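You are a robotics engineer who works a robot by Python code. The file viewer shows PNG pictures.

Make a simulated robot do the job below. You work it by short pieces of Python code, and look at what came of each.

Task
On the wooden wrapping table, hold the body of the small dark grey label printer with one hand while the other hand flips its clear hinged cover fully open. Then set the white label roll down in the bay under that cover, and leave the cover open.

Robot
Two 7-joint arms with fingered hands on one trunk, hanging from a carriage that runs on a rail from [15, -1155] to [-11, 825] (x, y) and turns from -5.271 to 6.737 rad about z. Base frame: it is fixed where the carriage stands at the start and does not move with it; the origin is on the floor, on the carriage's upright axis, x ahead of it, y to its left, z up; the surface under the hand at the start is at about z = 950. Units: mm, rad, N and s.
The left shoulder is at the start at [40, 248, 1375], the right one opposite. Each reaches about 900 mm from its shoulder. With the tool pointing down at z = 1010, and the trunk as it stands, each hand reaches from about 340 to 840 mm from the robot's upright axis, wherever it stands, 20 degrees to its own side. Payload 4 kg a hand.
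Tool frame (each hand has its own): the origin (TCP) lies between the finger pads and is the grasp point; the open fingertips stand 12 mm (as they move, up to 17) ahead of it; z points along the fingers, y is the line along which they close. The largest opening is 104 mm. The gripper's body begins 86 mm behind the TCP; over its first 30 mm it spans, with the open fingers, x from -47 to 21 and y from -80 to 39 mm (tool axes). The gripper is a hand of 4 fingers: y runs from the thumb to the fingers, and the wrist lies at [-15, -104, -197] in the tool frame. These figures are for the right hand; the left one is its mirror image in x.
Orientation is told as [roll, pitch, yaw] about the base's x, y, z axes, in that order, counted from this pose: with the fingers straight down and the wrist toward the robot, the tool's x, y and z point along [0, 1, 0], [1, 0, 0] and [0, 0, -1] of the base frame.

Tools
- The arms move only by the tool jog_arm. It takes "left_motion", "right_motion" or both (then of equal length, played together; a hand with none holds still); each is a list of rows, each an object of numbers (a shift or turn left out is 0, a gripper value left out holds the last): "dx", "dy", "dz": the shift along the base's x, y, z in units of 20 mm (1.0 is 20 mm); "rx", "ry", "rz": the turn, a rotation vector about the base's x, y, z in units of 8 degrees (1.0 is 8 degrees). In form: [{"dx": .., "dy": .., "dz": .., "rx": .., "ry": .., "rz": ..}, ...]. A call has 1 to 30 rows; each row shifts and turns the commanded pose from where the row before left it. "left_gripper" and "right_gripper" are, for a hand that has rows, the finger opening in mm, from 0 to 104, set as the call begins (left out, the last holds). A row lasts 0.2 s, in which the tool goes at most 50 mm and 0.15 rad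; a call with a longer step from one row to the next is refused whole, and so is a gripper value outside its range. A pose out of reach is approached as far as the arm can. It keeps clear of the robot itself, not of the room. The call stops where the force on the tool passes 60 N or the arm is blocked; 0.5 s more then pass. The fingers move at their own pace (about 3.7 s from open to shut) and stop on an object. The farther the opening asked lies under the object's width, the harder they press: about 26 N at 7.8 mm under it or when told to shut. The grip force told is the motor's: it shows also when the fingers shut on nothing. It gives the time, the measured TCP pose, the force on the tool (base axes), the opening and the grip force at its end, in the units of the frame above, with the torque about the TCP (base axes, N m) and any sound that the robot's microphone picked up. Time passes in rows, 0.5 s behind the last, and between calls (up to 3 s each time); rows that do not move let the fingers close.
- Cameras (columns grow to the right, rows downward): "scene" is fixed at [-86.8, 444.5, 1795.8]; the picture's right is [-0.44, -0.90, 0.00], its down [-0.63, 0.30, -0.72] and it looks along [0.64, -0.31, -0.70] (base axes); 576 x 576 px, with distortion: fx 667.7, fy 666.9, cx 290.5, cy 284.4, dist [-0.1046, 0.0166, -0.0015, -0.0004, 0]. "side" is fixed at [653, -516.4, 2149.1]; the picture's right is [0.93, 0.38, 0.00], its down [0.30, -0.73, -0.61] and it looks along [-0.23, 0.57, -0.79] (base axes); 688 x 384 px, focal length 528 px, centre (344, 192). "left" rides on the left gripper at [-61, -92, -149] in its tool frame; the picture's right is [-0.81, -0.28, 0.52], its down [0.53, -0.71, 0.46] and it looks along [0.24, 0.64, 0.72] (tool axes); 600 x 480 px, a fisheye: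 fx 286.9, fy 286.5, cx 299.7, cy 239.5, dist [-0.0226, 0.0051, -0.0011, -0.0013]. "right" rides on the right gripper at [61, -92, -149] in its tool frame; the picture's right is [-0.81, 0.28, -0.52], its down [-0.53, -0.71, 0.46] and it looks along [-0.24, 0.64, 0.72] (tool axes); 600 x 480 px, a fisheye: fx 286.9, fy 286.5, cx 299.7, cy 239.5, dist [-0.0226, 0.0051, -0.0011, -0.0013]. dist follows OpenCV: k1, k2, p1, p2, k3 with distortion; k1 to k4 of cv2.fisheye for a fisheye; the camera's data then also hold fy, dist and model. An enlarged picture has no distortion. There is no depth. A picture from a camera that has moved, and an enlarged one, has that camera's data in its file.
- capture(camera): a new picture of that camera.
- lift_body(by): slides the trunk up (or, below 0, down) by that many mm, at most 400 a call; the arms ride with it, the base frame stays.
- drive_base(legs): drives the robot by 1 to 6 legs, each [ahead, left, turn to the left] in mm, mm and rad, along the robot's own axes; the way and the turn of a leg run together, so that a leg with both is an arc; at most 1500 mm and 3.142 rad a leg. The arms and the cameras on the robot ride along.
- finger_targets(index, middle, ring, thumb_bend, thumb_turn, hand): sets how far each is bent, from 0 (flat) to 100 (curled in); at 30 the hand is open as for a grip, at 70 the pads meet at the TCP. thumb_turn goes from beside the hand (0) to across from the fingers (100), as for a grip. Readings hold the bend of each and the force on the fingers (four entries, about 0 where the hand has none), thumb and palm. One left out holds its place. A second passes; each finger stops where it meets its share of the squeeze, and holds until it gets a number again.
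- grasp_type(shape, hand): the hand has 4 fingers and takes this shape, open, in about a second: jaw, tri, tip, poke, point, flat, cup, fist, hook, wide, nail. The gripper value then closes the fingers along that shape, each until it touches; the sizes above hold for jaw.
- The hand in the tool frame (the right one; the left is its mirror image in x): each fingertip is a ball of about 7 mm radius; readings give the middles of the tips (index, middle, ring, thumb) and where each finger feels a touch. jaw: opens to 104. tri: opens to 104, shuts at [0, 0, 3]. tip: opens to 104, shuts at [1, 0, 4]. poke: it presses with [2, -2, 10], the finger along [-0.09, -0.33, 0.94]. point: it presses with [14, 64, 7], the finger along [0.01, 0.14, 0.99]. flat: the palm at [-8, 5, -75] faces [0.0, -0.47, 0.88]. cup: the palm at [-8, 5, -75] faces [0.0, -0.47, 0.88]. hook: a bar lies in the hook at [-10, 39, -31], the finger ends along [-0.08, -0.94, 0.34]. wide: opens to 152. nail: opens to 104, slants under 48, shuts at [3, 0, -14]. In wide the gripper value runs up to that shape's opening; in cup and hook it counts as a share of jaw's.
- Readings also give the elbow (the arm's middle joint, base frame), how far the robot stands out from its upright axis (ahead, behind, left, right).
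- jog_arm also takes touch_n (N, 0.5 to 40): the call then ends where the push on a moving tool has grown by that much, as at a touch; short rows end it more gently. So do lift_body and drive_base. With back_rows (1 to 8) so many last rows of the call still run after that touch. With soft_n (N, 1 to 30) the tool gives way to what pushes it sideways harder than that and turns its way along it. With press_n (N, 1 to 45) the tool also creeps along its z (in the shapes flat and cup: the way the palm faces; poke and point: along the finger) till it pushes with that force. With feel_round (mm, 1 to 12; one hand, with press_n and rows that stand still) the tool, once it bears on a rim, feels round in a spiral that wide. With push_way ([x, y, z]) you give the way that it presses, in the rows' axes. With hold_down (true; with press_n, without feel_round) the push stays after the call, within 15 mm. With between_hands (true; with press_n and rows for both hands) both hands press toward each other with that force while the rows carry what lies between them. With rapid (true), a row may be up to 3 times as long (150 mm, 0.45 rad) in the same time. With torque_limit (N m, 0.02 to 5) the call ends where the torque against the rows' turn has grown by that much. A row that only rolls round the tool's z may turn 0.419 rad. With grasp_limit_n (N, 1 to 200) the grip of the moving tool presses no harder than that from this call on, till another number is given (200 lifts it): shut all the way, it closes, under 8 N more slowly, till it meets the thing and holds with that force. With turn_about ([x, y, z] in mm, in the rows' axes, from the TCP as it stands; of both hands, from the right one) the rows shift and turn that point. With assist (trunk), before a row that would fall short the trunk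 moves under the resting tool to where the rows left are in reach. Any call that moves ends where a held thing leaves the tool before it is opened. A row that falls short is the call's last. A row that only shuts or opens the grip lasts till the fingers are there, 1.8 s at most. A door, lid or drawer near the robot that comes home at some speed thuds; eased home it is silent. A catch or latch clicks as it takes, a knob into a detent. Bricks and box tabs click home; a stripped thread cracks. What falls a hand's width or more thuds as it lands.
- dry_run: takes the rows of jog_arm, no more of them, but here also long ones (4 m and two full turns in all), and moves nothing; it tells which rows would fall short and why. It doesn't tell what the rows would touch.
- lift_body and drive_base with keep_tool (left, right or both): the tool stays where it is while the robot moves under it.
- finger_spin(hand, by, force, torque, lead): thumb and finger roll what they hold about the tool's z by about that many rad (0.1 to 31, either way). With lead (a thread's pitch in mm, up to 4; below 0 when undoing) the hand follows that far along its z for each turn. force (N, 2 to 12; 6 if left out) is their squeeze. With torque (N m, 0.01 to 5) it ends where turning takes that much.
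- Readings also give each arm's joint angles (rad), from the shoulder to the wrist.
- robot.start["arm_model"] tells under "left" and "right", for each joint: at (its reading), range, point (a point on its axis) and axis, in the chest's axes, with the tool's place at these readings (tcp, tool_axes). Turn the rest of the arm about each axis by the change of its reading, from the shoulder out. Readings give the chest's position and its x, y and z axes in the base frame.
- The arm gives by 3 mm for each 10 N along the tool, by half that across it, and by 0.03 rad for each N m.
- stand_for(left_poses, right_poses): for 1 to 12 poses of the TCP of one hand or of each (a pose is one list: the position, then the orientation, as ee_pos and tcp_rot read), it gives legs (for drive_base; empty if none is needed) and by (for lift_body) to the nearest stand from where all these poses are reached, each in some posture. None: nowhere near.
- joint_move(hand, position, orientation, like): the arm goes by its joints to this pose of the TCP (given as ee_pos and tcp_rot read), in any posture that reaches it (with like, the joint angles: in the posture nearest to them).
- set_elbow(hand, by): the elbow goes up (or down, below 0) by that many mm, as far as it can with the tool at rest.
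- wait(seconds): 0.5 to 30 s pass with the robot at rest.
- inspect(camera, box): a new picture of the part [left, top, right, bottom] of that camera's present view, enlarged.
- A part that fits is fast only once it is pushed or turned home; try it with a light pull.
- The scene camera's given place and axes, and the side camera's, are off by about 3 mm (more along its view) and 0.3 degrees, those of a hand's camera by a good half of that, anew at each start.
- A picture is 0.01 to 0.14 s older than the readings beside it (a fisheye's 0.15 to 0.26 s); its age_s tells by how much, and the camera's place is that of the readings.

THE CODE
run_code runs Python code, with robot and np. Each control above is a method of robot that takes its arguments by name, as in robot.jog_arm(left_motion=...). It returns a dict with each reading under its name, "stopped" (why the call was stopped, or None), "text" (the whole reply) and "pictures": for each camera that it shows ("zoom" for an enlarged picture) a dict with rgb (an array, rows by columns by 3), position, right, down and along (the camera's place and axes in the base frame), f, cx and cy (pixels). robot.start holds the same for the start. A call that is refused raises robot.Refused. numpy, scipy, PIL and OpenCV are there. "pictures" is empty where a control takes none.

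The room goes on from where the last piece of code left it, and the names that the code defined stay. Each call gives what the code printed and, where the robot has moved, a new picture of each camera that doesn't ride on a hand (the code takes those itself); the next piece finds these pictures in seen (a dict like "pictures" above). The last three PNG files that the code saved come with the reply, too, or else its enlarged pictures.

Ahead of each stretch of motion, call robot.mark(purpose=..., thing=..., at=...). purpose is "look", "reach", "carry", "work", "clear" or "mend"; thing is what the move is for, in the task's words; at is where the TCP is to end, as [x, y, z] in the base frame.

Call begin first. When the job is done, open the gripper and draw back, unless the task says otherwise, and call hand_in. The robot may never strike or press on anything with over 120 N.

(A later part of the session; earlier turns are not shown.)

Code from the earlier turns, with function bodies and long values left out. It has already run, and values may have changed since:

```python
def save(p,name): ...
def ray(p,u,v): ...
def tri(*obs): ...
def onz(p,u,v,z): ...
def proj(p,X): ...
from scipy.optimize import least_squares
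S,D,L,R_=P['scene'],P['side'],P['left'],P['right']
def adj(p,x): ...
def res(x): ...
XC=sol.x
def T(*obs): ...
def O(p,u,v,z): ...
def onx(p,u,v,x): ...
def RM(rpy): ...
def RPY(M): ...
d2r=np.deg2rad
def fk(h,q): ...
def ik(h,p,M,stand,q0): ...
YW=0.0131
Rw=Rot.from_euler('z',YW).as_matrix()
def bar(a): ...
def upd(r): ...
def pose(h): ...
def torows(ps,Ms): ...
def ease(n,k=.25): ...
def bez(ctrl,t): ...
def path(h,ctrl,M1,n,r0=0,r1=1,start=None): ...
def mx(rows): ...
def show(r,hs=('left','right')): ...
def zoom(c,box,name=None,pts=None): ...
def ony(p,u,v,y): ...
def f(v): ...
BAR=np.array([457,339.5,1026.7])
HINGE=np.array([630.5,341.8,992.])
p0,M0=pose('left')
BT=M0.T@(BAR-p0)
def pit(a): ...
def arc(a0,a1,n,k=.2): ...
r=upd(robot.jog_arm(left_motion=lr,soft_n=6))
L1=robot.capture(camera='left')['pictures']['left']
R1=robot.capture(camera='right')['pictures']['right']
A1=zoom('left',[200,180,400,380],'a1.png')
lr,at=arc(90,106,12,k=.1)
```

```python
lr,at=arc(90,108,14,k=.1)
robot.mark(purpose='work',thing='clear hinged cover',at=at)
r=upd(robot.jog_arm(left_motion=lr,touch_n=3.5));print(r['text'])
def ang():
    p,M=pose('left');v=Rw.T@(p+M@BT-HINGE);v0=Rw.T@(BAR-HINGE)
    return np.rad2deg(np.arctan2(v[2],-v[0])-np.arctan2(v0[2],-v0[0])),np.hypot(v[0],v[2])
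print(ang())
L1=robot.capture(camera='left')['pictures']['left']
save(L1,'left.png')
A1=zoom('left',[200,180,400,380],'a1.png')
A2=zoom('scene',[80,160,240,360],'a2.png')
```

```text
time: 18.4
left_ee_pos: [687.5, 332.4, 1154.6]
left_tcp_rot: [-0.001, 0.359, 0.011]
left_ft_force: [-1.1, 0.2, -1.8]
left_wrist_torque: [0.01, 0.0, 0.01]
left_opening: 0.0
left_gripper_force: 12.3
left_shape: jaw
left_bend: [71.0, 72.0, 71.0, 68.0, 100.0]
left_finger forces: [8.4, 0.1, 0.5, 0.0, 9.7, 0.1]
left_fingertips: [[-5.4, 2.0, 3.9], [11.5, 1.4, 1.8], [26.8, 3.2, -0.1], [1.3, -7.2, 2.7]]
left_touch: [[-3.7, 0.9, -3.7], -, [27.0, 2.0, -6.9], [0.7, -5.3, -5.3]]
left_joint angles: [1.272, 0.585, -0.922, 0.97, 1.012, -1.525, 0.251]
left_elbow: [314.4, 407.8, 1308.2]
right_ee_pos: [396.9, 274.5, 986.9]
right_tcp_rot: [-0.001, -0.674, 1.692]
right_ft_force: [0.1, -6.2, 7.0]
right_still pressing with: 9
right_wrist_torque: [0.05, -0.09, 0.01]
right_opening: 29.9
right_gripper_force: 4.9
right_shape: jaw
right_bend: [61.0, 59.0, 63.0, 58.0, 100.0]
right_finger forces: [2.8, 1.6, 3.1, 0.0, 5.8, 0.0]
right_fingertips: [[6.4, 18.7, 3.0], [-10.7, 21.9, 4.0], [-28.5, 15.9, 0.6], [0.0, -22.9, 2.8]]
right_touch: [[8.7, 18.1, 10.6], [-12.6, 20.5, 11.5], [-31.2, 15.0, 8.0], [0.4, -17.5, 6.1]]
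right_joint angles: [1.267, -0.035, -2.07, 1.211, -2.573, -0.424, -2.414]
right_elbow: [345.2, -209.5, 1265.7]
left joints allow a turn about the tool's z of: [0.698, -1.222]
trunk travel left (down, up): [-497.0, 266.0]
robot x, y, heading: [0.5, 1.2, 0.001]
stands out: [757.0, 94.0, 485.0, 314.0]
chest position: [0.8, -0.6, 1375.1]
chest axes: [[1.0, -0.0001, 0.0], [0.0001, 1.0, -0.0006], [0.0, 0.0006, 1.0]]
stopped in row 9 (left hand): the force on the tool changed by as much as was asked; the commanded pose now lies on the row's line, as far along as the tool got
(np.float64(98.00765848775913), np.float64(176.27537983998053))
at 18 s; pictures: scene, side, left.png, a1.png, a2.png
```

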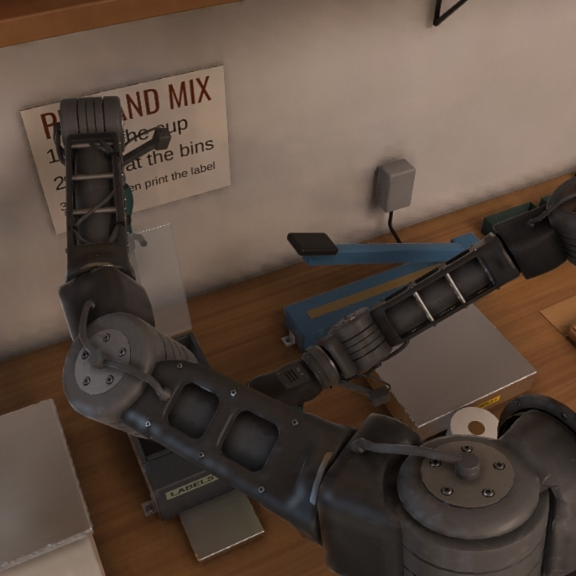

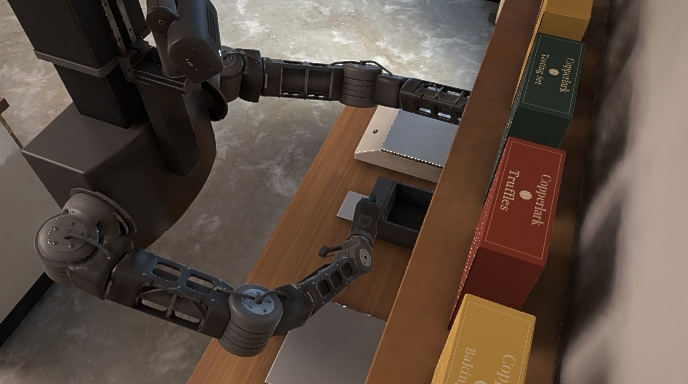

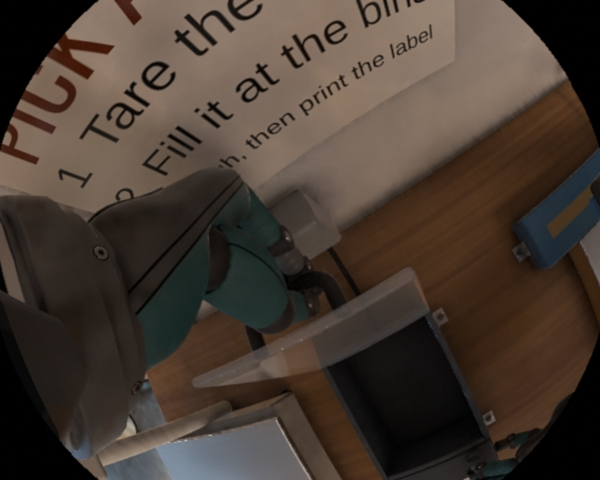

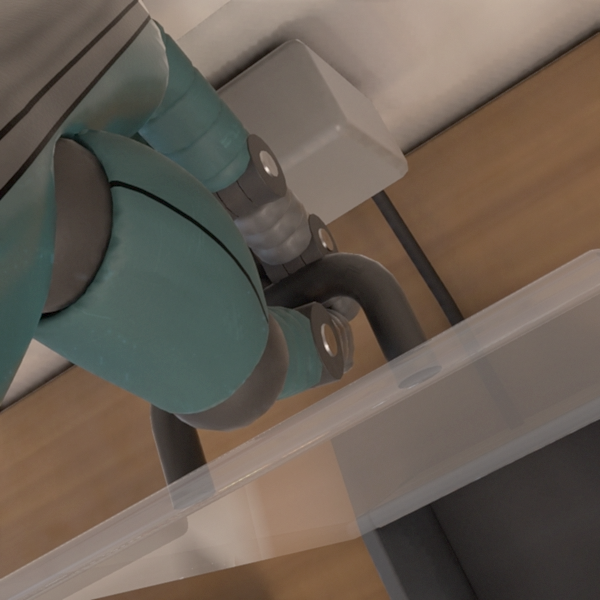

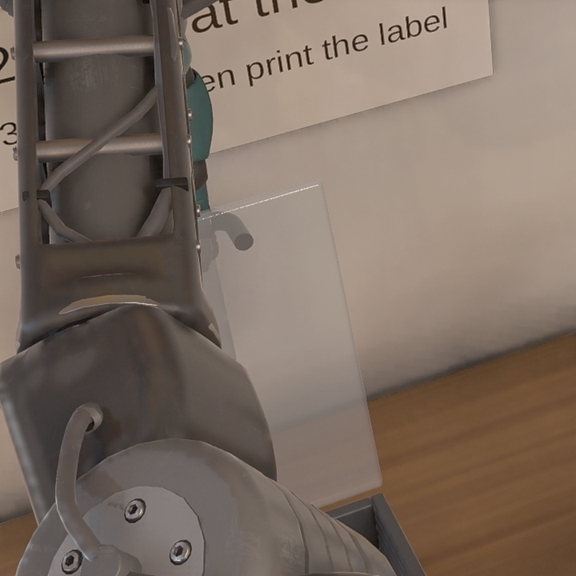

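```python
lr,at=arc(98,106,10,k=.05)
robot.mark(purpose='work',thing='clear hinged cover',at=at)
r=upd(robot.jog_arm(left_motion=lr,touch_n=5));print(r['text'])
print(ang())
A1=zoom('left',[200,180,400,380],'a1.png')
A2=zoom('scene',[80,160,240,360],'a2.png')
```

```text
time: 19.4
left_ee_pos: [687.4, 335.1, 1154.8]
left_tcp_rot: [-0.003, 0.359, 0.01]
left_ft_force: [-3.9, -1.5, -1.3]
left_wrist_torque: [0.0, -0.04, -0.01]
left_opening: 0.0
left_gripper_force: 12.2
left_shape: jaw
left_bend: [71.0, 72.0, 71.0, 68.0, 100.0]
left_finger forces: [7.6, 0.0, 0.4, 0.1, 10.8, 0.0]
left_fingertips: [[-5.4, 2.0, 3.9], [11.5, 1.4, 1.8], [26.8, 3.2, -0.1], [0.5, -8.4, 2.7]]
left_touch: [[-4.2, 0.6, -2.8], -, [26.7, 2.0, -7.3], [-0.2, -5.0, -5.0]]
left_joint angles: [1.272, 0.583, -0.92, 0.965, 1.012, -1.525, 0.246]
left_elbow: [314.4, 407.8, 1308.2]
right_ee_pos: [396.9, 274.5, 986.9]
right_tcp_rot: [-0.001, -0.674, 1.692]
right_ft_force: [-0.2, -3.8, 6.8]
right_still pressing with: 9
right_wrist_torque: [0.07, -0.09, -0.04]
right_opening: 30.0
right_gripper_force: 5.1
right_shape: jaw
right_bend: [61.0, 59.0, 63.0, 58.0, 100.0]
right_finger forces: [2.8, 1.6, 3.0, 0.1, 5.1, 0.1]
right_fingertips: [[6.4, 18.7, 3.0], [-10.7, 21.9, 4.0], [-28.5, 15.9, 0.6], [0.0, -22.9, 2.8]]
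right_touch: [[8.7, 18.3, 10.3], [-12.5, 20.2, 12.6], [-30.4, 15.4, 8.5], [-0.4, -17.7, 6.0]]
right_joint angles: [1.267, -0.035, -2.07, 1.21, -2.573, -0.424, -2.414]
right_elbow: [345.2, -209.5, 1265.7]
left joints allow a turn about the tool's z of: [0.698, -1.222]
trunk travel left (down, up): [-497.0, 266.0]
robot x, y, heading: [0.5, 1.2, 0.001]
stands out: [758.0, 94.0, 484.0, 315.0]
chest position: [0.6, -0.8, 1375.1]
chest axes: [[1.0, -0.0001, -0.0002], [0.0001, 1.0, -0.0008], [0.0002, 0.0008, 1.0]]
stopped in row 2 (left hand): the force on the tool changed by as much as was asked; the commanded pose now lies on the row's line, as far along as the tool got
(np.float64(97.96877456639241), np.float64(176.42908476692543))
at 19 s; pictures: scene, side, a1.png, a2.png
```

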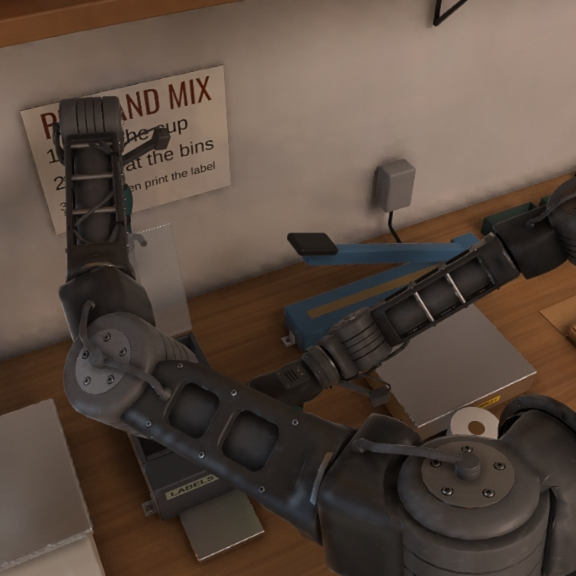

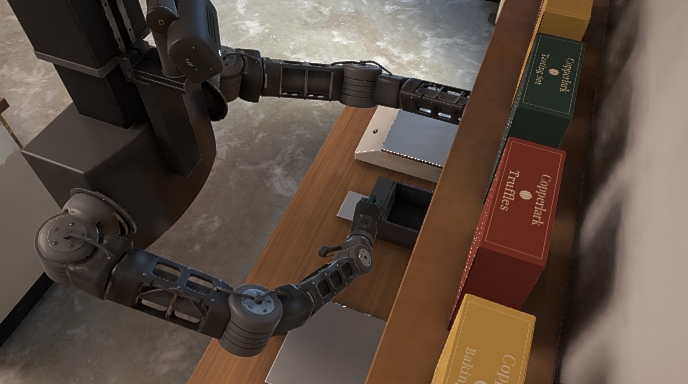

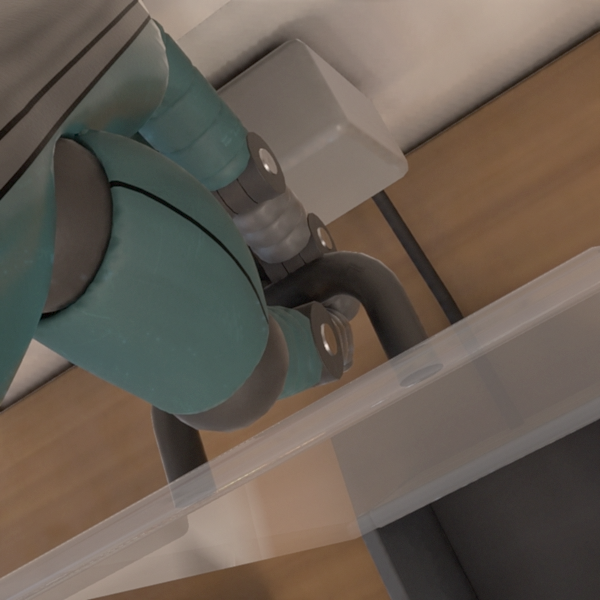

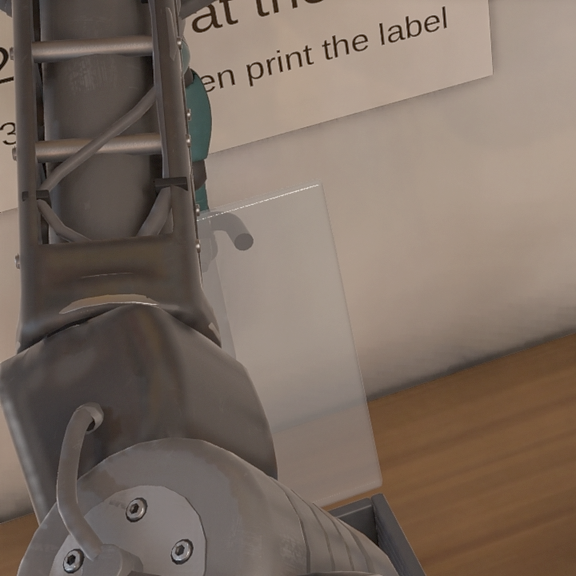

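```python
A3=zoom('left',[300,250,510,480],'a3.png')
A4=zoom('side',[355,165,440,255],'a4.png')
A5=zoom('left',[180,330,300,420],'a5.png')
c=tri((A1,597,248),(A2,320,184));print(c)
p,M=pose('left');print('edge in tool',M.T@(c[0]-p))
print('foot',tri((A1,421,375),(A2,244,241)))
print('bottom corner',ony(A2,381,485,267),ony(A2,383,494,267))
```

```text
(array([ 665.8,  268.9, 1189.4]), [1.8, 1.8])
edge in tool [-66.05411589 -32.99804588 -24.37504342]
foot (array([ 661.7,  312.1, 1171. ]), [1.0, 1.0])
bottom corner [630.9 267.  995.7] [629.3 267.  989.6]
at 19 s; pictures: a3.png, a4.png, a5.png
```

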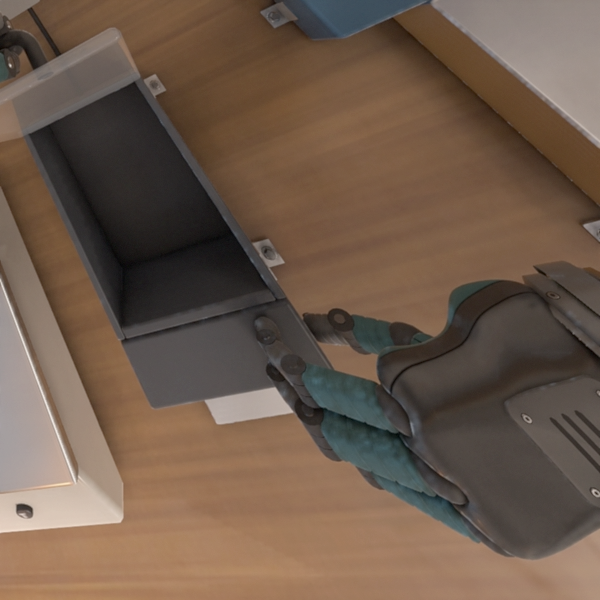

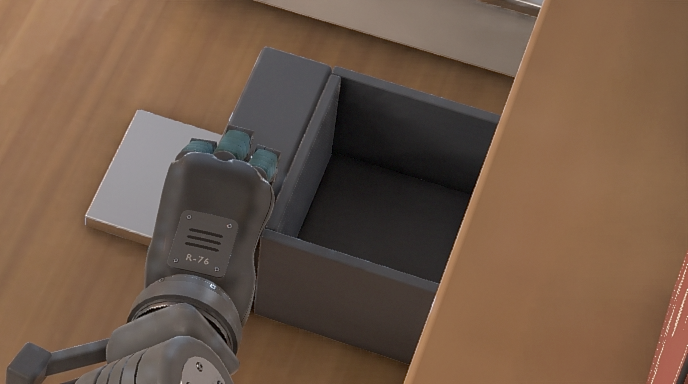

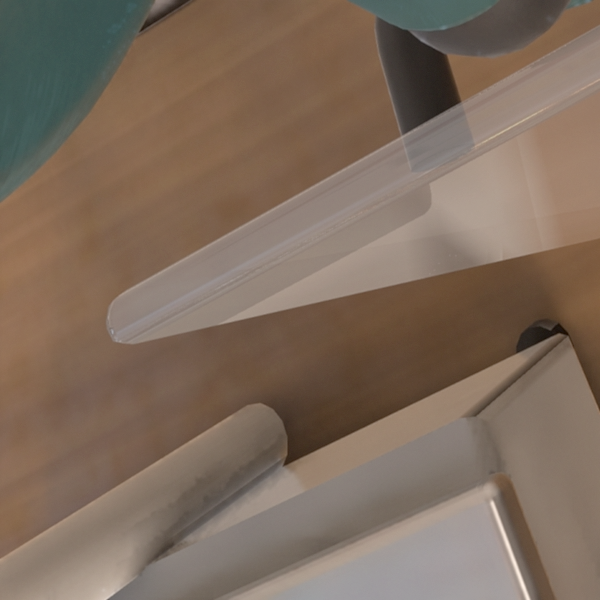

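```python
print('floor FL',tri((A3,124,267),(A4,333,153)),'top inner FL',tri((A3,122,328),(A4,340,76)),'top inner FR',tri((A3,269,287),(A4,284,234)))
print('rear inner',onz(A2,373,507,990))
def tool_pt(Z,u,v,x,h='left'):
    p,M=pose(h);o,d=ray(Z,u,v);o=M.T@(o-p);d=M.T@d;return (o+d*(x-o[0])/d[0]).round(1)
print('thumb IP',tool_pt(A1,327,335,-8),'bottom',tool_pt(A1,335,381,-8),'MCP outer',tool_pt(A1,250,425,0),'edge',tool_pt(A1,300,410,0),tool_pt(A1,260,432,8),'bar',tool_pt(A1,300,280,-10))
print('index DIP',tool_pt(A1,322,237,-14),'PIP',tool_pt(A1,267,163,-16))
```

```text
floor FL (array([440.3, 400.8, 911.8]), [0.3, 0.3]) top inner FL (array([437.2, 406.2, 988.2]), [0.1, 0.1]) top inner FR (array([444.3, 271.5, 991.8]), [2.4, 2.4])
rear inner [622.1 275.5 990. ]
thumb IP [ -8.  -14.8 -13.5] bottom [ -8.  -27.  -17.7] MCP outer [  0.  -37.9 -41.2] edge [  0.  -30.1 -20.4] [  8.  -31.7 -23.8] bar [-10.   -5.4 -22.9]
index DIP [-14.    9.9 -10.9] PIP [-16.   18.2 -34. ]
at 19 s; pictures: none, as the robot has not moved
```

```python
p,M=pose('left')
ps=[p]+[p+M@np.array(v) for v in[(0,0.3,0),(0,.8,-.5),(0,1.2,-2),(0,1.2,-6),(0,1.2,-13),(0,1.2,-22),(0,1,-32),(0,0,-43)]];Ms=[M]*9
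q=ps[-1]
ctrl=[q,q+[4,0,28],[660,337,1232],[590,350,1232]]
for i in range(1,9):
    t=[0,.14,.3,.47,.63,.77,.88,.96,1][i];ps.append(bez(ctrl,t));Ms.append(RM([0,0.359*(1-min(1,i/6)),YW]))
print(np.round(ps));print([ (a+b@[15,-104,-197]).round() for a,b in zip(ps[8:],Ms[8:])])
lr=torows(ps,Ms);print(mx(lr))
t=robot.dry_run(left_motion=lr)['text'];print(t)
if t.startswith('every row'):
    robot.mark(purpose='clear',thing='clear hinged cover',at=[590,350,1232])
    r=upd(robot.jog_arm(left_motion=lr,left_gripper=13));print(r['text'])
    L1=robot.capture(camera='left')['pictures']['left'];save(L1,'left.png')
    A2b=zoom('scene',[80,160,240,360],'a2.png',[[665.8,268.9,1189.4]])
```

```text
[[ 687.  335. 1155.]
 [ 688.  335. 1155.]
 [ 688.  335. 1155.]
 [ 689.  335. 1156.]
 [ 691.  335. 1160.]
 [ 693.  335. 1167.]
 [ 696.  335. 1175.]
 [ 700.  335. 1184.]
 [ 703.  335. 1195.]
 [ 701.  336. 1206.]
 [ 693.  336. 1215.]
 [ 677.  337. 1223.]
 [ 657.  340. 1228.]
 [ 634.  343. 1230.]
 [ 614.  346. 1232.]
 [ 598.  348. 1232.]
 [ 590.  350. 1232.]]
[array([ 674.,  351., 1416.]), array([ 660.,  350., 1425.]), array([ 639.,  350., 1431.]), array([ 610.,  352., 1435.]), array([ 577.,  354., 1436.]), array([ 542.,  357., 1433.]), array([ 510.,  359., 1429.]), array([ 494.,  362., 1429.]), array([ 486.,  364., 1429.])]
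(np.float64(22.8), np.float64(0.06))
every row is in reach
left fingertips at the last pose, as now bent (base frame): [[593.0, 348.0, 1229.0], [591.0, 363.0, 1231.0], [593.0, 380.0, 1233.0], [583.0, 352.0, 1231.0]]
time: 25.2
left_ee_pos: [590.9, 352.2, 1232.4]
left_tcp_rot: [0.004, -0.002, 0.013]
left_ft_force: [0.1, -0.5, -0.6]
left_wrist_torque: [0.01, -0.03, 0.0]
left_opening: 11.4
left_gripper_force: 0.0
left_shape: jaw
left_bend: [65.0, 65.0, 65.0, 66.0, 100.0]
left_finger forces: [0.0, 0.0, 0.1, 0.0, 0.0, 0.0]
left_fingertips: [[-6.3, 13.3, 4.1], [10.8, 12.5, 3.8], [27.7, 14.0, -0.3], [-0.1, -14.7, 3.2]]
left_joint angles: [1.026, 1.089, -0.749, 1.82, 1.042, -1.4, 0.571]
left_elbow: [196.2, 521.6, 1307.4]
right_ee_pos: [397.0, 274.6, 986.9]
right_tcp_rot: [-0.001, -0.674, 1.692]
right_ft_force: [0.5, -4.9, 7.8]
right_still pressing with: 9
right_wrist_torque: [0.06, -0.07, -0.02]
right_opening: 30.0
right_gripper_force: 4.8
right_shape: jaw
right_bend: [61.0, 59.0, 63.0, 58.0, 100.0]
right_finger forces: [3.0, 1.5, 2.5, 0.0, 5.8, 0.0]
right_fingertips: [[6.4, 18.7, 3.0], [-10.7, 21.9, 4.0], [-28.5, 15.9, 0.6], [0.0, -22.9, 2.8]]
right_touch: [[9.3, 17.9, 11.1], [-12.8, 20.3, 11.7], [-30.8, 15.0, 8.4], [0.2, -18.6, 6.2]]
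right_joint angles: [1.267, -0.035, -2.07, 1.21, -2.573, -0.426, -2.414]
right_elbow: [345.2, -209.5, 1265.7]
left joints allow a turn about the tool's z of: [2.269, -2.793]
trunk travel left (down, up): [-497.0, 266.0]
robot x, y, heading: [0.5, 1.2, 0.001]
stands out: [644.0, 94.0, 606.0, 314.0]
chest position: [1.0, -0.6, 1375.4]
chest axes: [[1.0, 0.0, 0.0002], [0.0, 1.0, -0.0006], [-0.0002, 0.0006, 1.0]]
at 25 s; pictures: scene, side, left.png, a2.png
```

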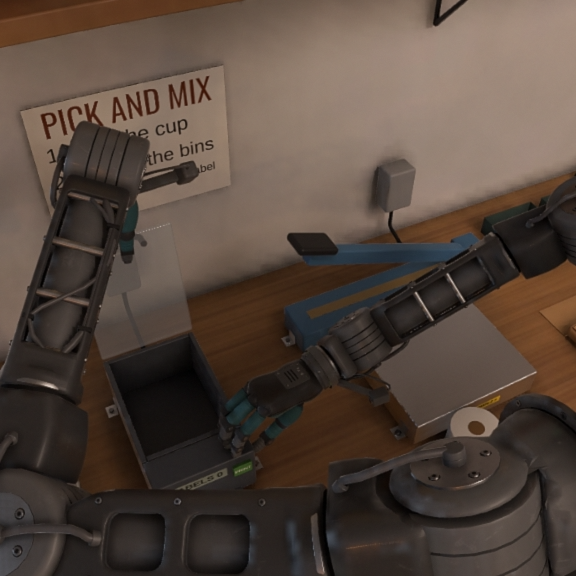

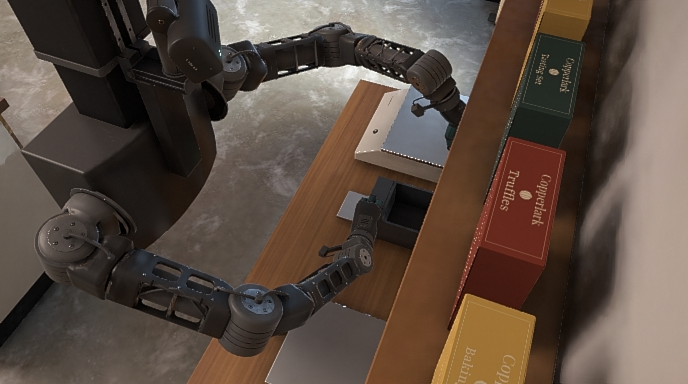

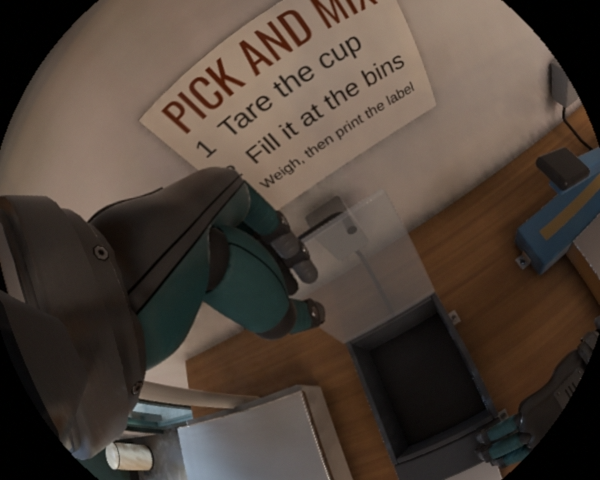

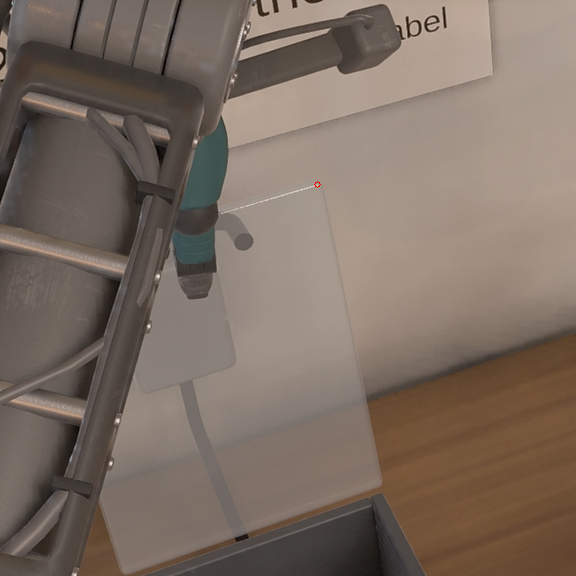

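```python
ROLL=np.array([292.2,-57.6,954.5])
MP=RM([0,0,d2r(88)])
GP=np.array([ROLL[0],ROLL[1],935])+4*MP[:,0]
rr=path('right',[[397,235,1050],[350,60,1060],[GP[0],GP[1],1060],[GP[0],GP[1],995]],MP,20,.08,.85)
lr=path('left',[[480,380,1235],[410,470,1250]],RM([0,0,0]),20)
print(mx(rr),mx(lr))
print(robot.dry_run(left_motion=lr+[{}]*3,right_motion=rr+[{'dz':-1}]*3)['text'])
for by in (130,170,210):
  for yw in (20,32):
    q=np.array([1.65,0.6,-2.47,2.15,-2.42,0.21,-2.71])
    for p in ([522,339,1075],[522,339,945]):
        q,e,pts=ik('right',p,RM([0,0,d2r(yw)]),(-2,by,1375,0),q);print(by,yw,q.round(2),round(e,1),pts[3].round())
```

```text
(np.float64(26.0), np.float64(0.06)) (np.float64(14.7), np.float64(0.001))
every row is in reach
left fingertips at the last pose, as now bent (base frame): [[424.0, 464.0, 1247.0], [423.0, 481.0, 1247.0], [424.0, 497.0, 1251.0], [395.0, 470.0, 1248.0]]
right fingertips at the last pose, as now bent (base frame): [[280.0, -36.0, 928.0], [297.0, -34.0, 927.0], [314.0, -40.0, 931.0], [285.0, -78.0, 928.0]]
130 20 [ 1.53 -0.13 -1.82  1.31 -2.19  1.09 -1.81] 0.0 [ 355.  -46. 1356.]
130 20 [ 1.25 -0.2  -1.88  1.09 -2.42  0.96 -1.8 ] 0.0 [ 332.  -26. 1268.]
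130 32 [ 1.53 -0.08 -1.81  1.33 -2.14  0.96 -2.03] 0.0 [ 358.  -62. 1355.]
130 32 [ 1.25 -0.15 -1.86  1.11 -2.37  0.83 -2.03] 0.0 [ 336.  -42. 1268.]
170 20 [ 1.57 -0.01 -1.84  1.45 -2.2   1.08 -1.77] 0.0 [ 362.  -44. 1365.]
170 20 [ 1.29 -0.07 -1.9   1.25 -2.44  0.96 -1.75] 0.0 [ 344.  -26. 1276.]
170 32 [ 1.56  0.04 -1.84  1.47 -2.16  0.95 -2.  ] 0.0 [ 363.  -61. 1364.]
170 32 [ 1.28 -0.02 -1.88  1.26 -2.4   0.83 -1.99] 0.0 [ 346.  -42. 1274.]
210 20 [ 1.59  0.1  -1.86  1.58 -2.22  1.07 -1.76] 0.0 [ 364.  -43. 1372.]
210 20 [ 1.32  0.05 -1.92  1.38 -2.47  0.96 -1.72] 0.0 [ 350.  -25. 1283.]
210 32 [ 1.58  0.16 -1.85  1.59 -2.18  0.94 -1.99] 0.0 [ 363.  -59. 1369.]
210 32 [ 1.3   0.1  -1.89  1.39 -2.43  0.83 -1.97] 0.0 [ 349.  -41. 1279.]
at 25 s; pictures: scene, side
```

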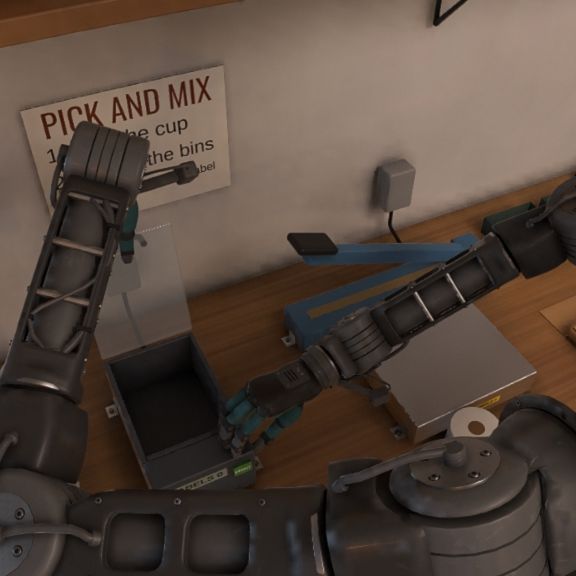

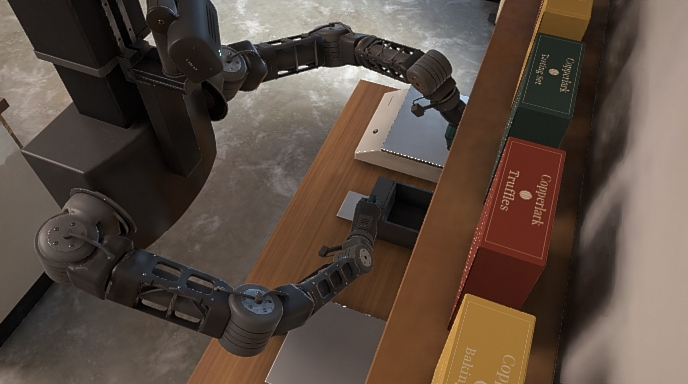

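```python
robot.mark(purpose='reach',thing='white label roll',at=[float(GP[0]),float(GP[1]),995])
r=upd(robot.jog_arm(left_motion=lr,right_motion=rr,left_gripper=104,right_gripper=104));show(r)
circ=lambda c,R,z:[[c[0]+R*np.cos(t),c[1]+R*np.sin(t),z] for t in np.linspace(0,2*np.pi,24,endpoint=False)]
KP=circ(ROLL,40,954.5)+circ(ROLL,40,900)+[list(ROLL),[336.9,17,946.5]]
A1=zoom('right',[130,200,380,450],'a1.png',KP)
A2=zoom('side',[220,230,350,370],'a2.png')
```

```text
stopped None t 30.2 chest [0.8, -0.6, 1375.2]
  left_ee_pos [407.5, 470.3, 1250.5]
  left_tcp_rot [-0.004, 0.001, 0.006]
  left_ft_force [-0.3, 0.1, 0.5]
  left_wrist_torque [0.0, 0.0, 0.0]
  left_opening 102.8
  left_gripper_force 0.1
  left_shape jaw
  left_bend [31.0, 30.0, 30.0, 33.0, 97.0]
  left_finger forces [0.0, 0.0, 0.0, 0.1, 0.1, 0.1]
  left_fingertips [[-5.1, 56.6, 2.3], [10.8, 58.7, 4.3], [28.8, 58.5, 1.0], [0.4, -59.0, 2.2]]
  left_joint angles [0.925, 2.012, -0.862, 2.199, 1.634, -0.89, 0.361]
  left_elbow [-43.1, 552.7, 1461.4]
  right_ee_pos [284.2, -55.4, 991.2]
  right_tcp_rot [0.006, 0.004, 1.538]
  right_ft_force [-0.2, 0.1, 0.3]
  right_wrist_torque [0.03, 0.0, 0.0]
  right_opening 97.5
  right_gripper_force 0.1
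  right_shape jaw
  right_bend [31.0, 30.0, 30.0, 34.0, 97.0]
  right_finger forces [0.0, 0.0, 0.0, 0.0, 0.0, 0.0]
  right_fingertips [[6.2, 57.0, 2.9], [-10.5, 58.6, 4.0], [-27.3, 59.3, -0.3], [-0.1, -59.5, 1.9]]
  right_joint angles [1.862, 0.6, -2.515, 2.313, -2.47, 0.244, -2.477]
  right_elbow [313.7, -419.6, 1429.4]
at 31 s; pictures: scene, side, a1.png, a2.png
```

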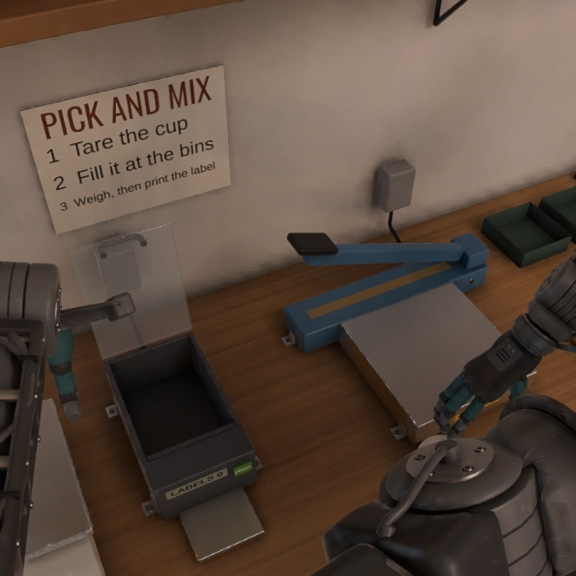

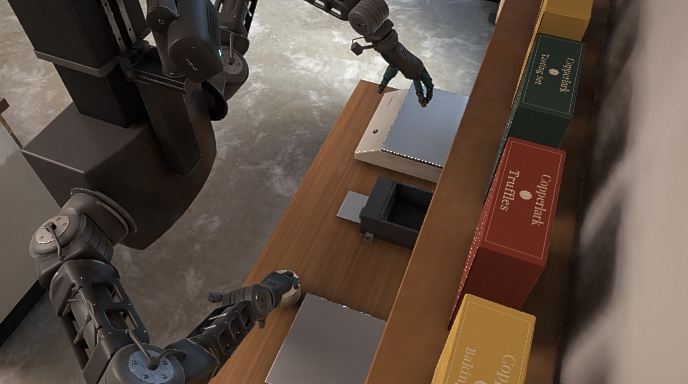

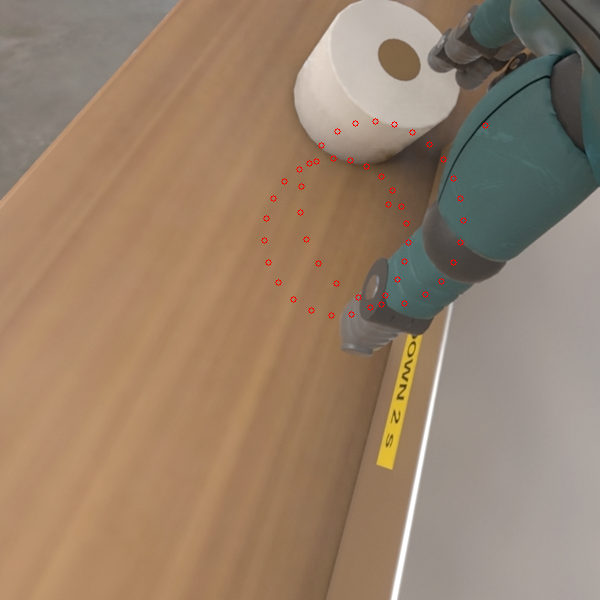

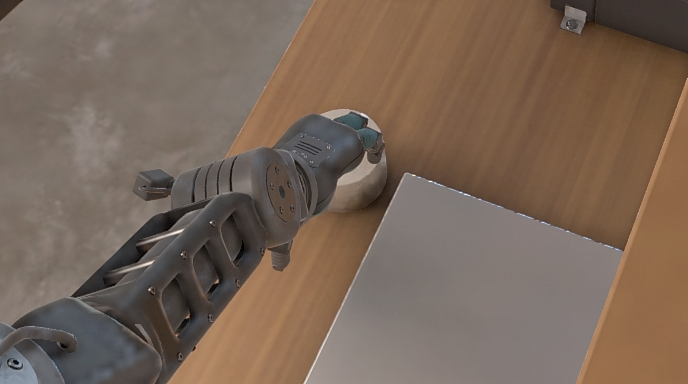

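```python
print('core',onz(A1,399,59,954.5))
A3=zoom('right',[225,175,345,295],'a3.png')
A4=zoom('side',[262,255,322,320],'a4.png')
L2=robot.capture(camera='left')['pictures']['left'];save(L2,'left.png')
print(r['text'])
```

```text
core [271.8  18.7 954.5]
time: 30.2
left_ee_pos: [407.5, 470.3, 1250.5]
left_tcp_rot: [-0.004, 0.001, 0.006]
left_ft_force: [-0.3, 0.1, 0.5]
left_wrist_torque: [0.0, 0.0, 0.0]
left_opening: 102.8
left_gripper_force: 0.1
left_shape: jaw
left_bend: [31.0, 30.0, 30.0, 33.0, 97.0]
left_finger forces: [0.0, 0.0, 0.0, 0.1, 0.1, 0.1]
left_fingertips: [[-5.1, 56.6, 2.3], [10.8, 58.7, 4.3], [28.8, 58.5, 1.0], [0.4, -59.0, 2.2]]
left_joint angles: [0.925, 2.012, -0.862, 2.199, 1.634, -0.89, 0.361]
left_elbow: [-43.1, 552.7, 1461.4]
right_ee_pos: [284.2, -55.4, 991.2]
right_tcp_rot: [0.006, 0.004, 1.538]
right_ft_force: [-0.2, 0.1, 0.3]
right_wrist_torque: [0.03, 0.0, 0.0]
right_opening: 97.5
right_gripper_force: 0.1
right_shape: jaw
right_bend: [31.0, 30.0, 30.0, 34.0, 97.0]
right_finger forces: [0.0, 0.0, 0.0, 0.0, 0.0, 0.0]
right_fingertips: [[6.2, 57.0, 2.9], [-10.5, 58.6, 4.0], [-27.3, 59.3, -0.3], [-0.1, -59.5, 1.9]]
right_joint angles: [1.862, 0.6, -2.515, 2.313, -2.47, 0.244, -2.477]
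right_elbow: [313.7, -419.6, 1429.4]
left joints allow a turn about the tool's z of: [2.094, -1.222]
right joints allow a turn about the tool's z of: [0.698, 0.0]
trunk travel left (down, up): [-497.0, 266.0]
robot x, y, heading: [0.5, 1.2, 0.001]
stands out: [485.0, 103.0, 623.0, 496.0]
chest position: [0.8, -0.6, 1375.2]
chest axes: [[1.0, 0.0, 0.0], [0.0, 1.0, 0.0], [0.0, 0.0, 1.0]]
at 34 s; pictures: a3.png, a4.png, left.png
```

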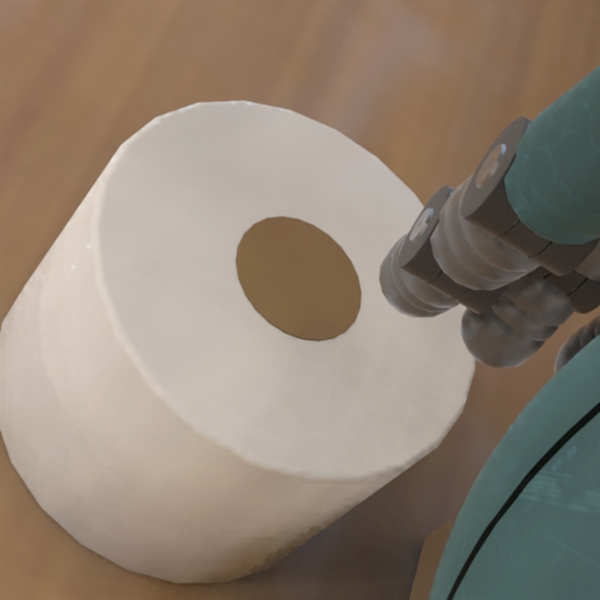

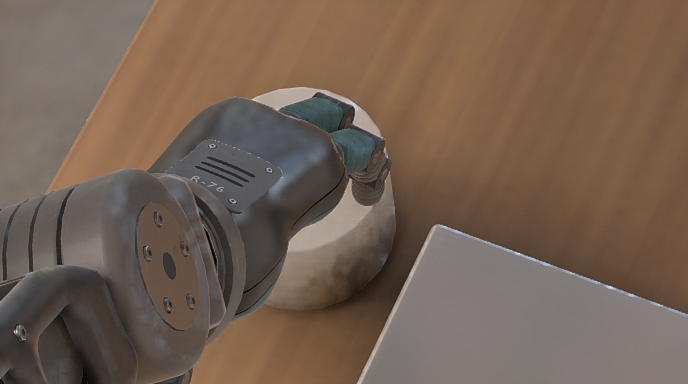

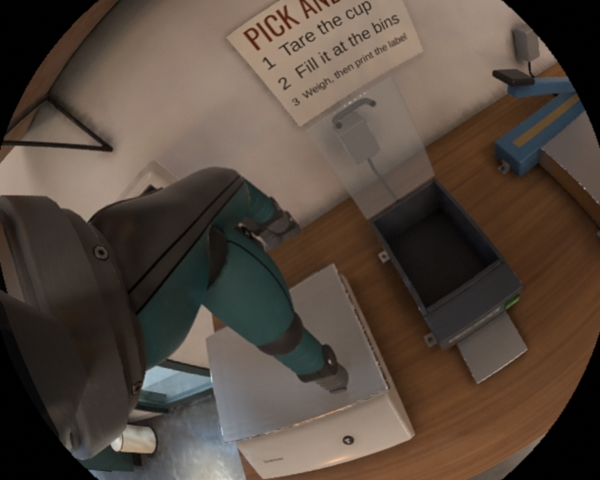

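```python
print('core',onz(A3,298,277,954.5))
def fitc(pts):
    pts=np.array(pts)[:,:2];s=least_squares(lambda v:np.linalg.norm(pts-v[:2],axis=1)-v[2],[*pts.mean(0),40]);return s.x.round(1),np.abs(s.fun).max().round(1)
top=[(97,215),(120,150),(200,102),(290,111),(380,160),(472,385),(430,447),(335,479),(220,445),(130,350)]
for z in (952,955,958):print(z,fitc([onz(A3,*q,z) for q in top]),fitc([onz(A4,*q,z) for q in [(256,97),(305,87),(350,101),(380,135),(345,237),(300,251)]]))
print('bottom',fitc([onz(A3,*q,900) for q in [(8,455),(40,508),(85,548),(130,571),(190,583),(240,576)]]))
A5=zoom('right',[225,175,345,295]);print(np.abs(A5['rgb'].astype(float)-A3['rgb']).mean())
ROLL=np.array([272,19,955.])
MP=RM([0,0,d2r(75)])
GP=np.array([ROLL[0],ROLL[1],935])+4*MP[:,0]
rr=path('right',[[GP[0],GP[1]-5,1000],[GP[0],GP[1],985]],MP,8)
print(mx(rr));print(robot.dry_run(right_motion=rr+[{'dz':-1.25}]*2)['text'])
```

```text
core [271.8  18.6 954.5]
952 (array([272.7,  20.4,  39.9]), np.float64(0.5)) (array([270.7,  16.1,  39.5]), np.float64(0.5))
955 (array([271.9,  17.7,  39.2]), np.float64(0.4)) (array([271.7,  14.8,  39.5]), np.float64(0.5))
958 (array([271.1,  15.1,  38.6]), np.float64(0.5)) (array([272.7,  13.5,  39.3]), np.float64(0.6))
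bottom (array([271.6,  16.6,  38.5]), np.float64(0.1))
2.472090740740741
(np.float64(13.4), np.float64(0.038))
every row is in reach
right fingertips at the last pose, as now bent (base frame): [[278.0, 77.0, 932.0], [295.0, 74.0, 931.0], [312.0, 70.0, 935.0], [254.0, -37.0, 933.0]]
at 37 s; pictures: scene, side, 084_zoom.png
```

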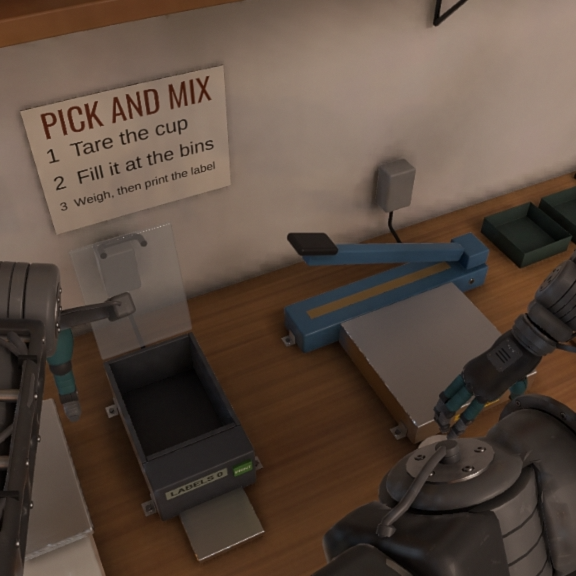

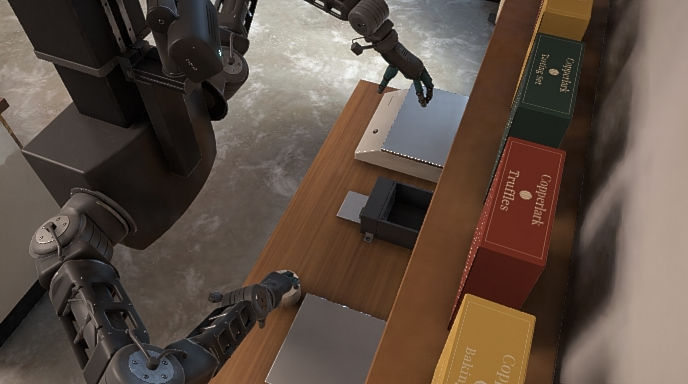

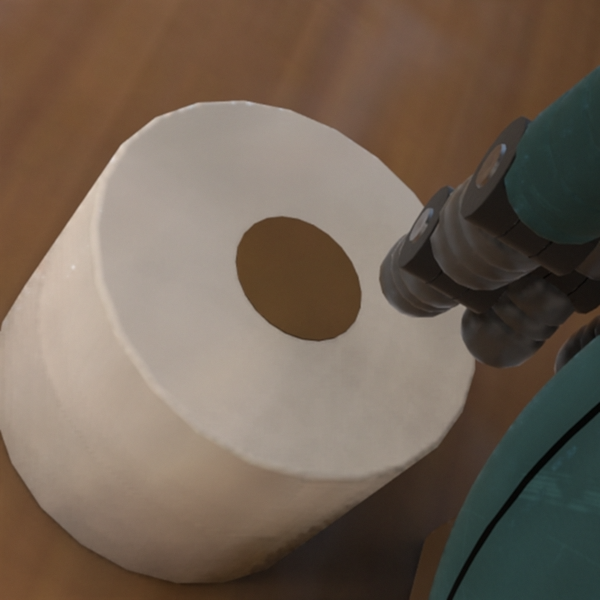

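```python
ROLL=np.array([271.8,17,955.])
GP=np.array([ROLL[0],ROLL[1],940])+4*MP[:,0]
rr=path('right',[[GP[0],GP[1],1000],[GP[0],GP[1]+2,1000],[GP[0],GP[1],990],GP],MP,12,0,.6)
p=pose('right')[0];print(np.round(p+20*np.cumsum([[x['dx'],x['dy'],x['dz']] for x in rr],0)))
robot.mark(purpose='reach',thing='white label roll',at=[float(x) for x in GP])
r=upd(robot.jog_arm(right_motion=rr,right_gripper=104));show(r,['right'])
KP=circ(ROLL,39,955)+circ(ROLL,39,900)+[list(ROLL),[336.9,17,946.5]]
A1=zoom('right',[170,180,390,400],'a1.png',KP)
```

```text
[[284. -53. 991.]
 [282. -46. 992.]
 [280. -35. 994.]
 [277. -21. 995.]
 [274.  -8. 996.]
 [271.   6. 996.]
 [268.  17. 989.]
 [268.  18. 975.]
 [268.  18. 961.]
 [268.  18. 949.]
 [268.  18. 942.]
 [268.  18. 940.]]
stopped None t 39.7 chest [0.1, 0.3, 1373.9]
  right_ee_pos [267.5, 18.1, 940.4]
  right_tcp_rot [0.002, 0.002, 1.312]
  right_ft_force [0.5, -0.4, -0.3]
  right_wrist_torque [0.01, 0.0, 0.0]
  right_opening 97.5
  right_gripper_force 0.0
  right_shape jaw
  right_bend [31.0, 30.0, 30.0, 34.0, 97.0]
  right_finger forces [0.1, 0.0, 0.0, 0.0, 0.0, 0.0]
  right_fingertips [[6.2, 57.0, 2.9], [-10.5, 58.6, 4.0], [-27.3, 59.3, -0.3], [-0.1, -59.5, 1.9]]
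  right_joint angles [1.288, 0.583, -2.098, 2.21, -2.679, 0.679, -2.349]
  right_elbow [309.3, -403.4, 1279.3]
at 40 s; pictures: scene, side, a1.png
```

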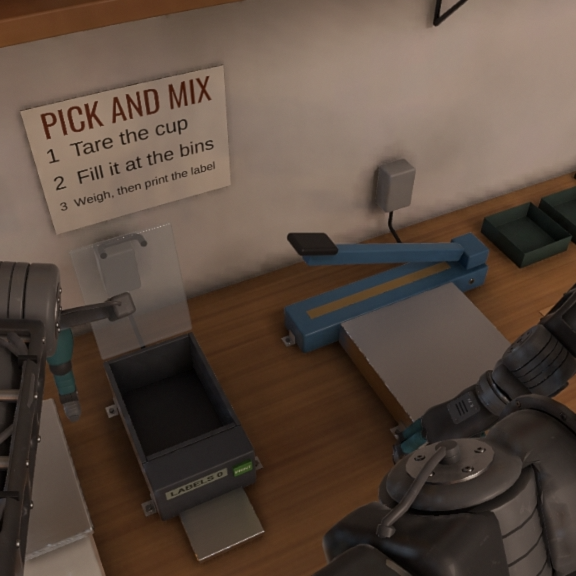

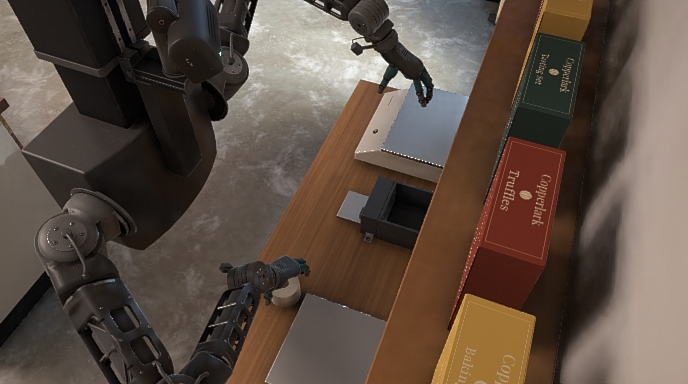

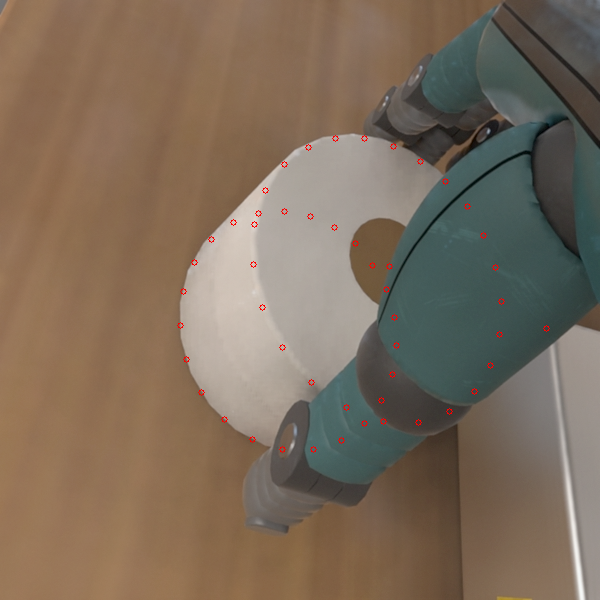

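```python
r=upd(robot.jog_arm(right_motion=[{}]*2,right_gripper=60,grasp_limit_n=14));show(r,['right'])
A1=zoom('right',[170,180,390,400],'a1.png',KP)
```

```text
stopped None t 43.4 chest [0.2, 0.4, 1373.8]
  right_ee_pos [267.4, 18.3, 940.6]
  right_tcp_rot [0.002, 0.002, 1.312]
  right_ft_force [0.5, -0.3, 0.2]
  right_mean force [0.06, -0.08, -0.19]
  right_wrist_torque [0.03, -0.03, 0.01]
  right_opening 77.7
  right_gripper_force 14.0
  right_shape jaw
  right_bend [39.0, 39.0, 43.0, 42.0, 99.0]
  right_finger forces [7.4, 3.6, 0.0, 0.1, 11.0, 0.0]
  right_fingertips [[5.8, 46.6, 5.4], [-11.5, 46.7, 4.4], [-28.4, 42.9, 0.2], [-0.2, -42.3, 4.4]]
  right_touch [[4.9, 41.9, 4.9], [-10.2, 42.2, 4.2], None, [0.5, -36.1, 3.7]]
  right_joint angles [1.288, 0.583, -2.098, 2.21, -2.681, 0.679, -2.349]
  right_elbow [309.3, -403.4, 1279.3]
at 43 s; pictures: scene, side, a1.png
```

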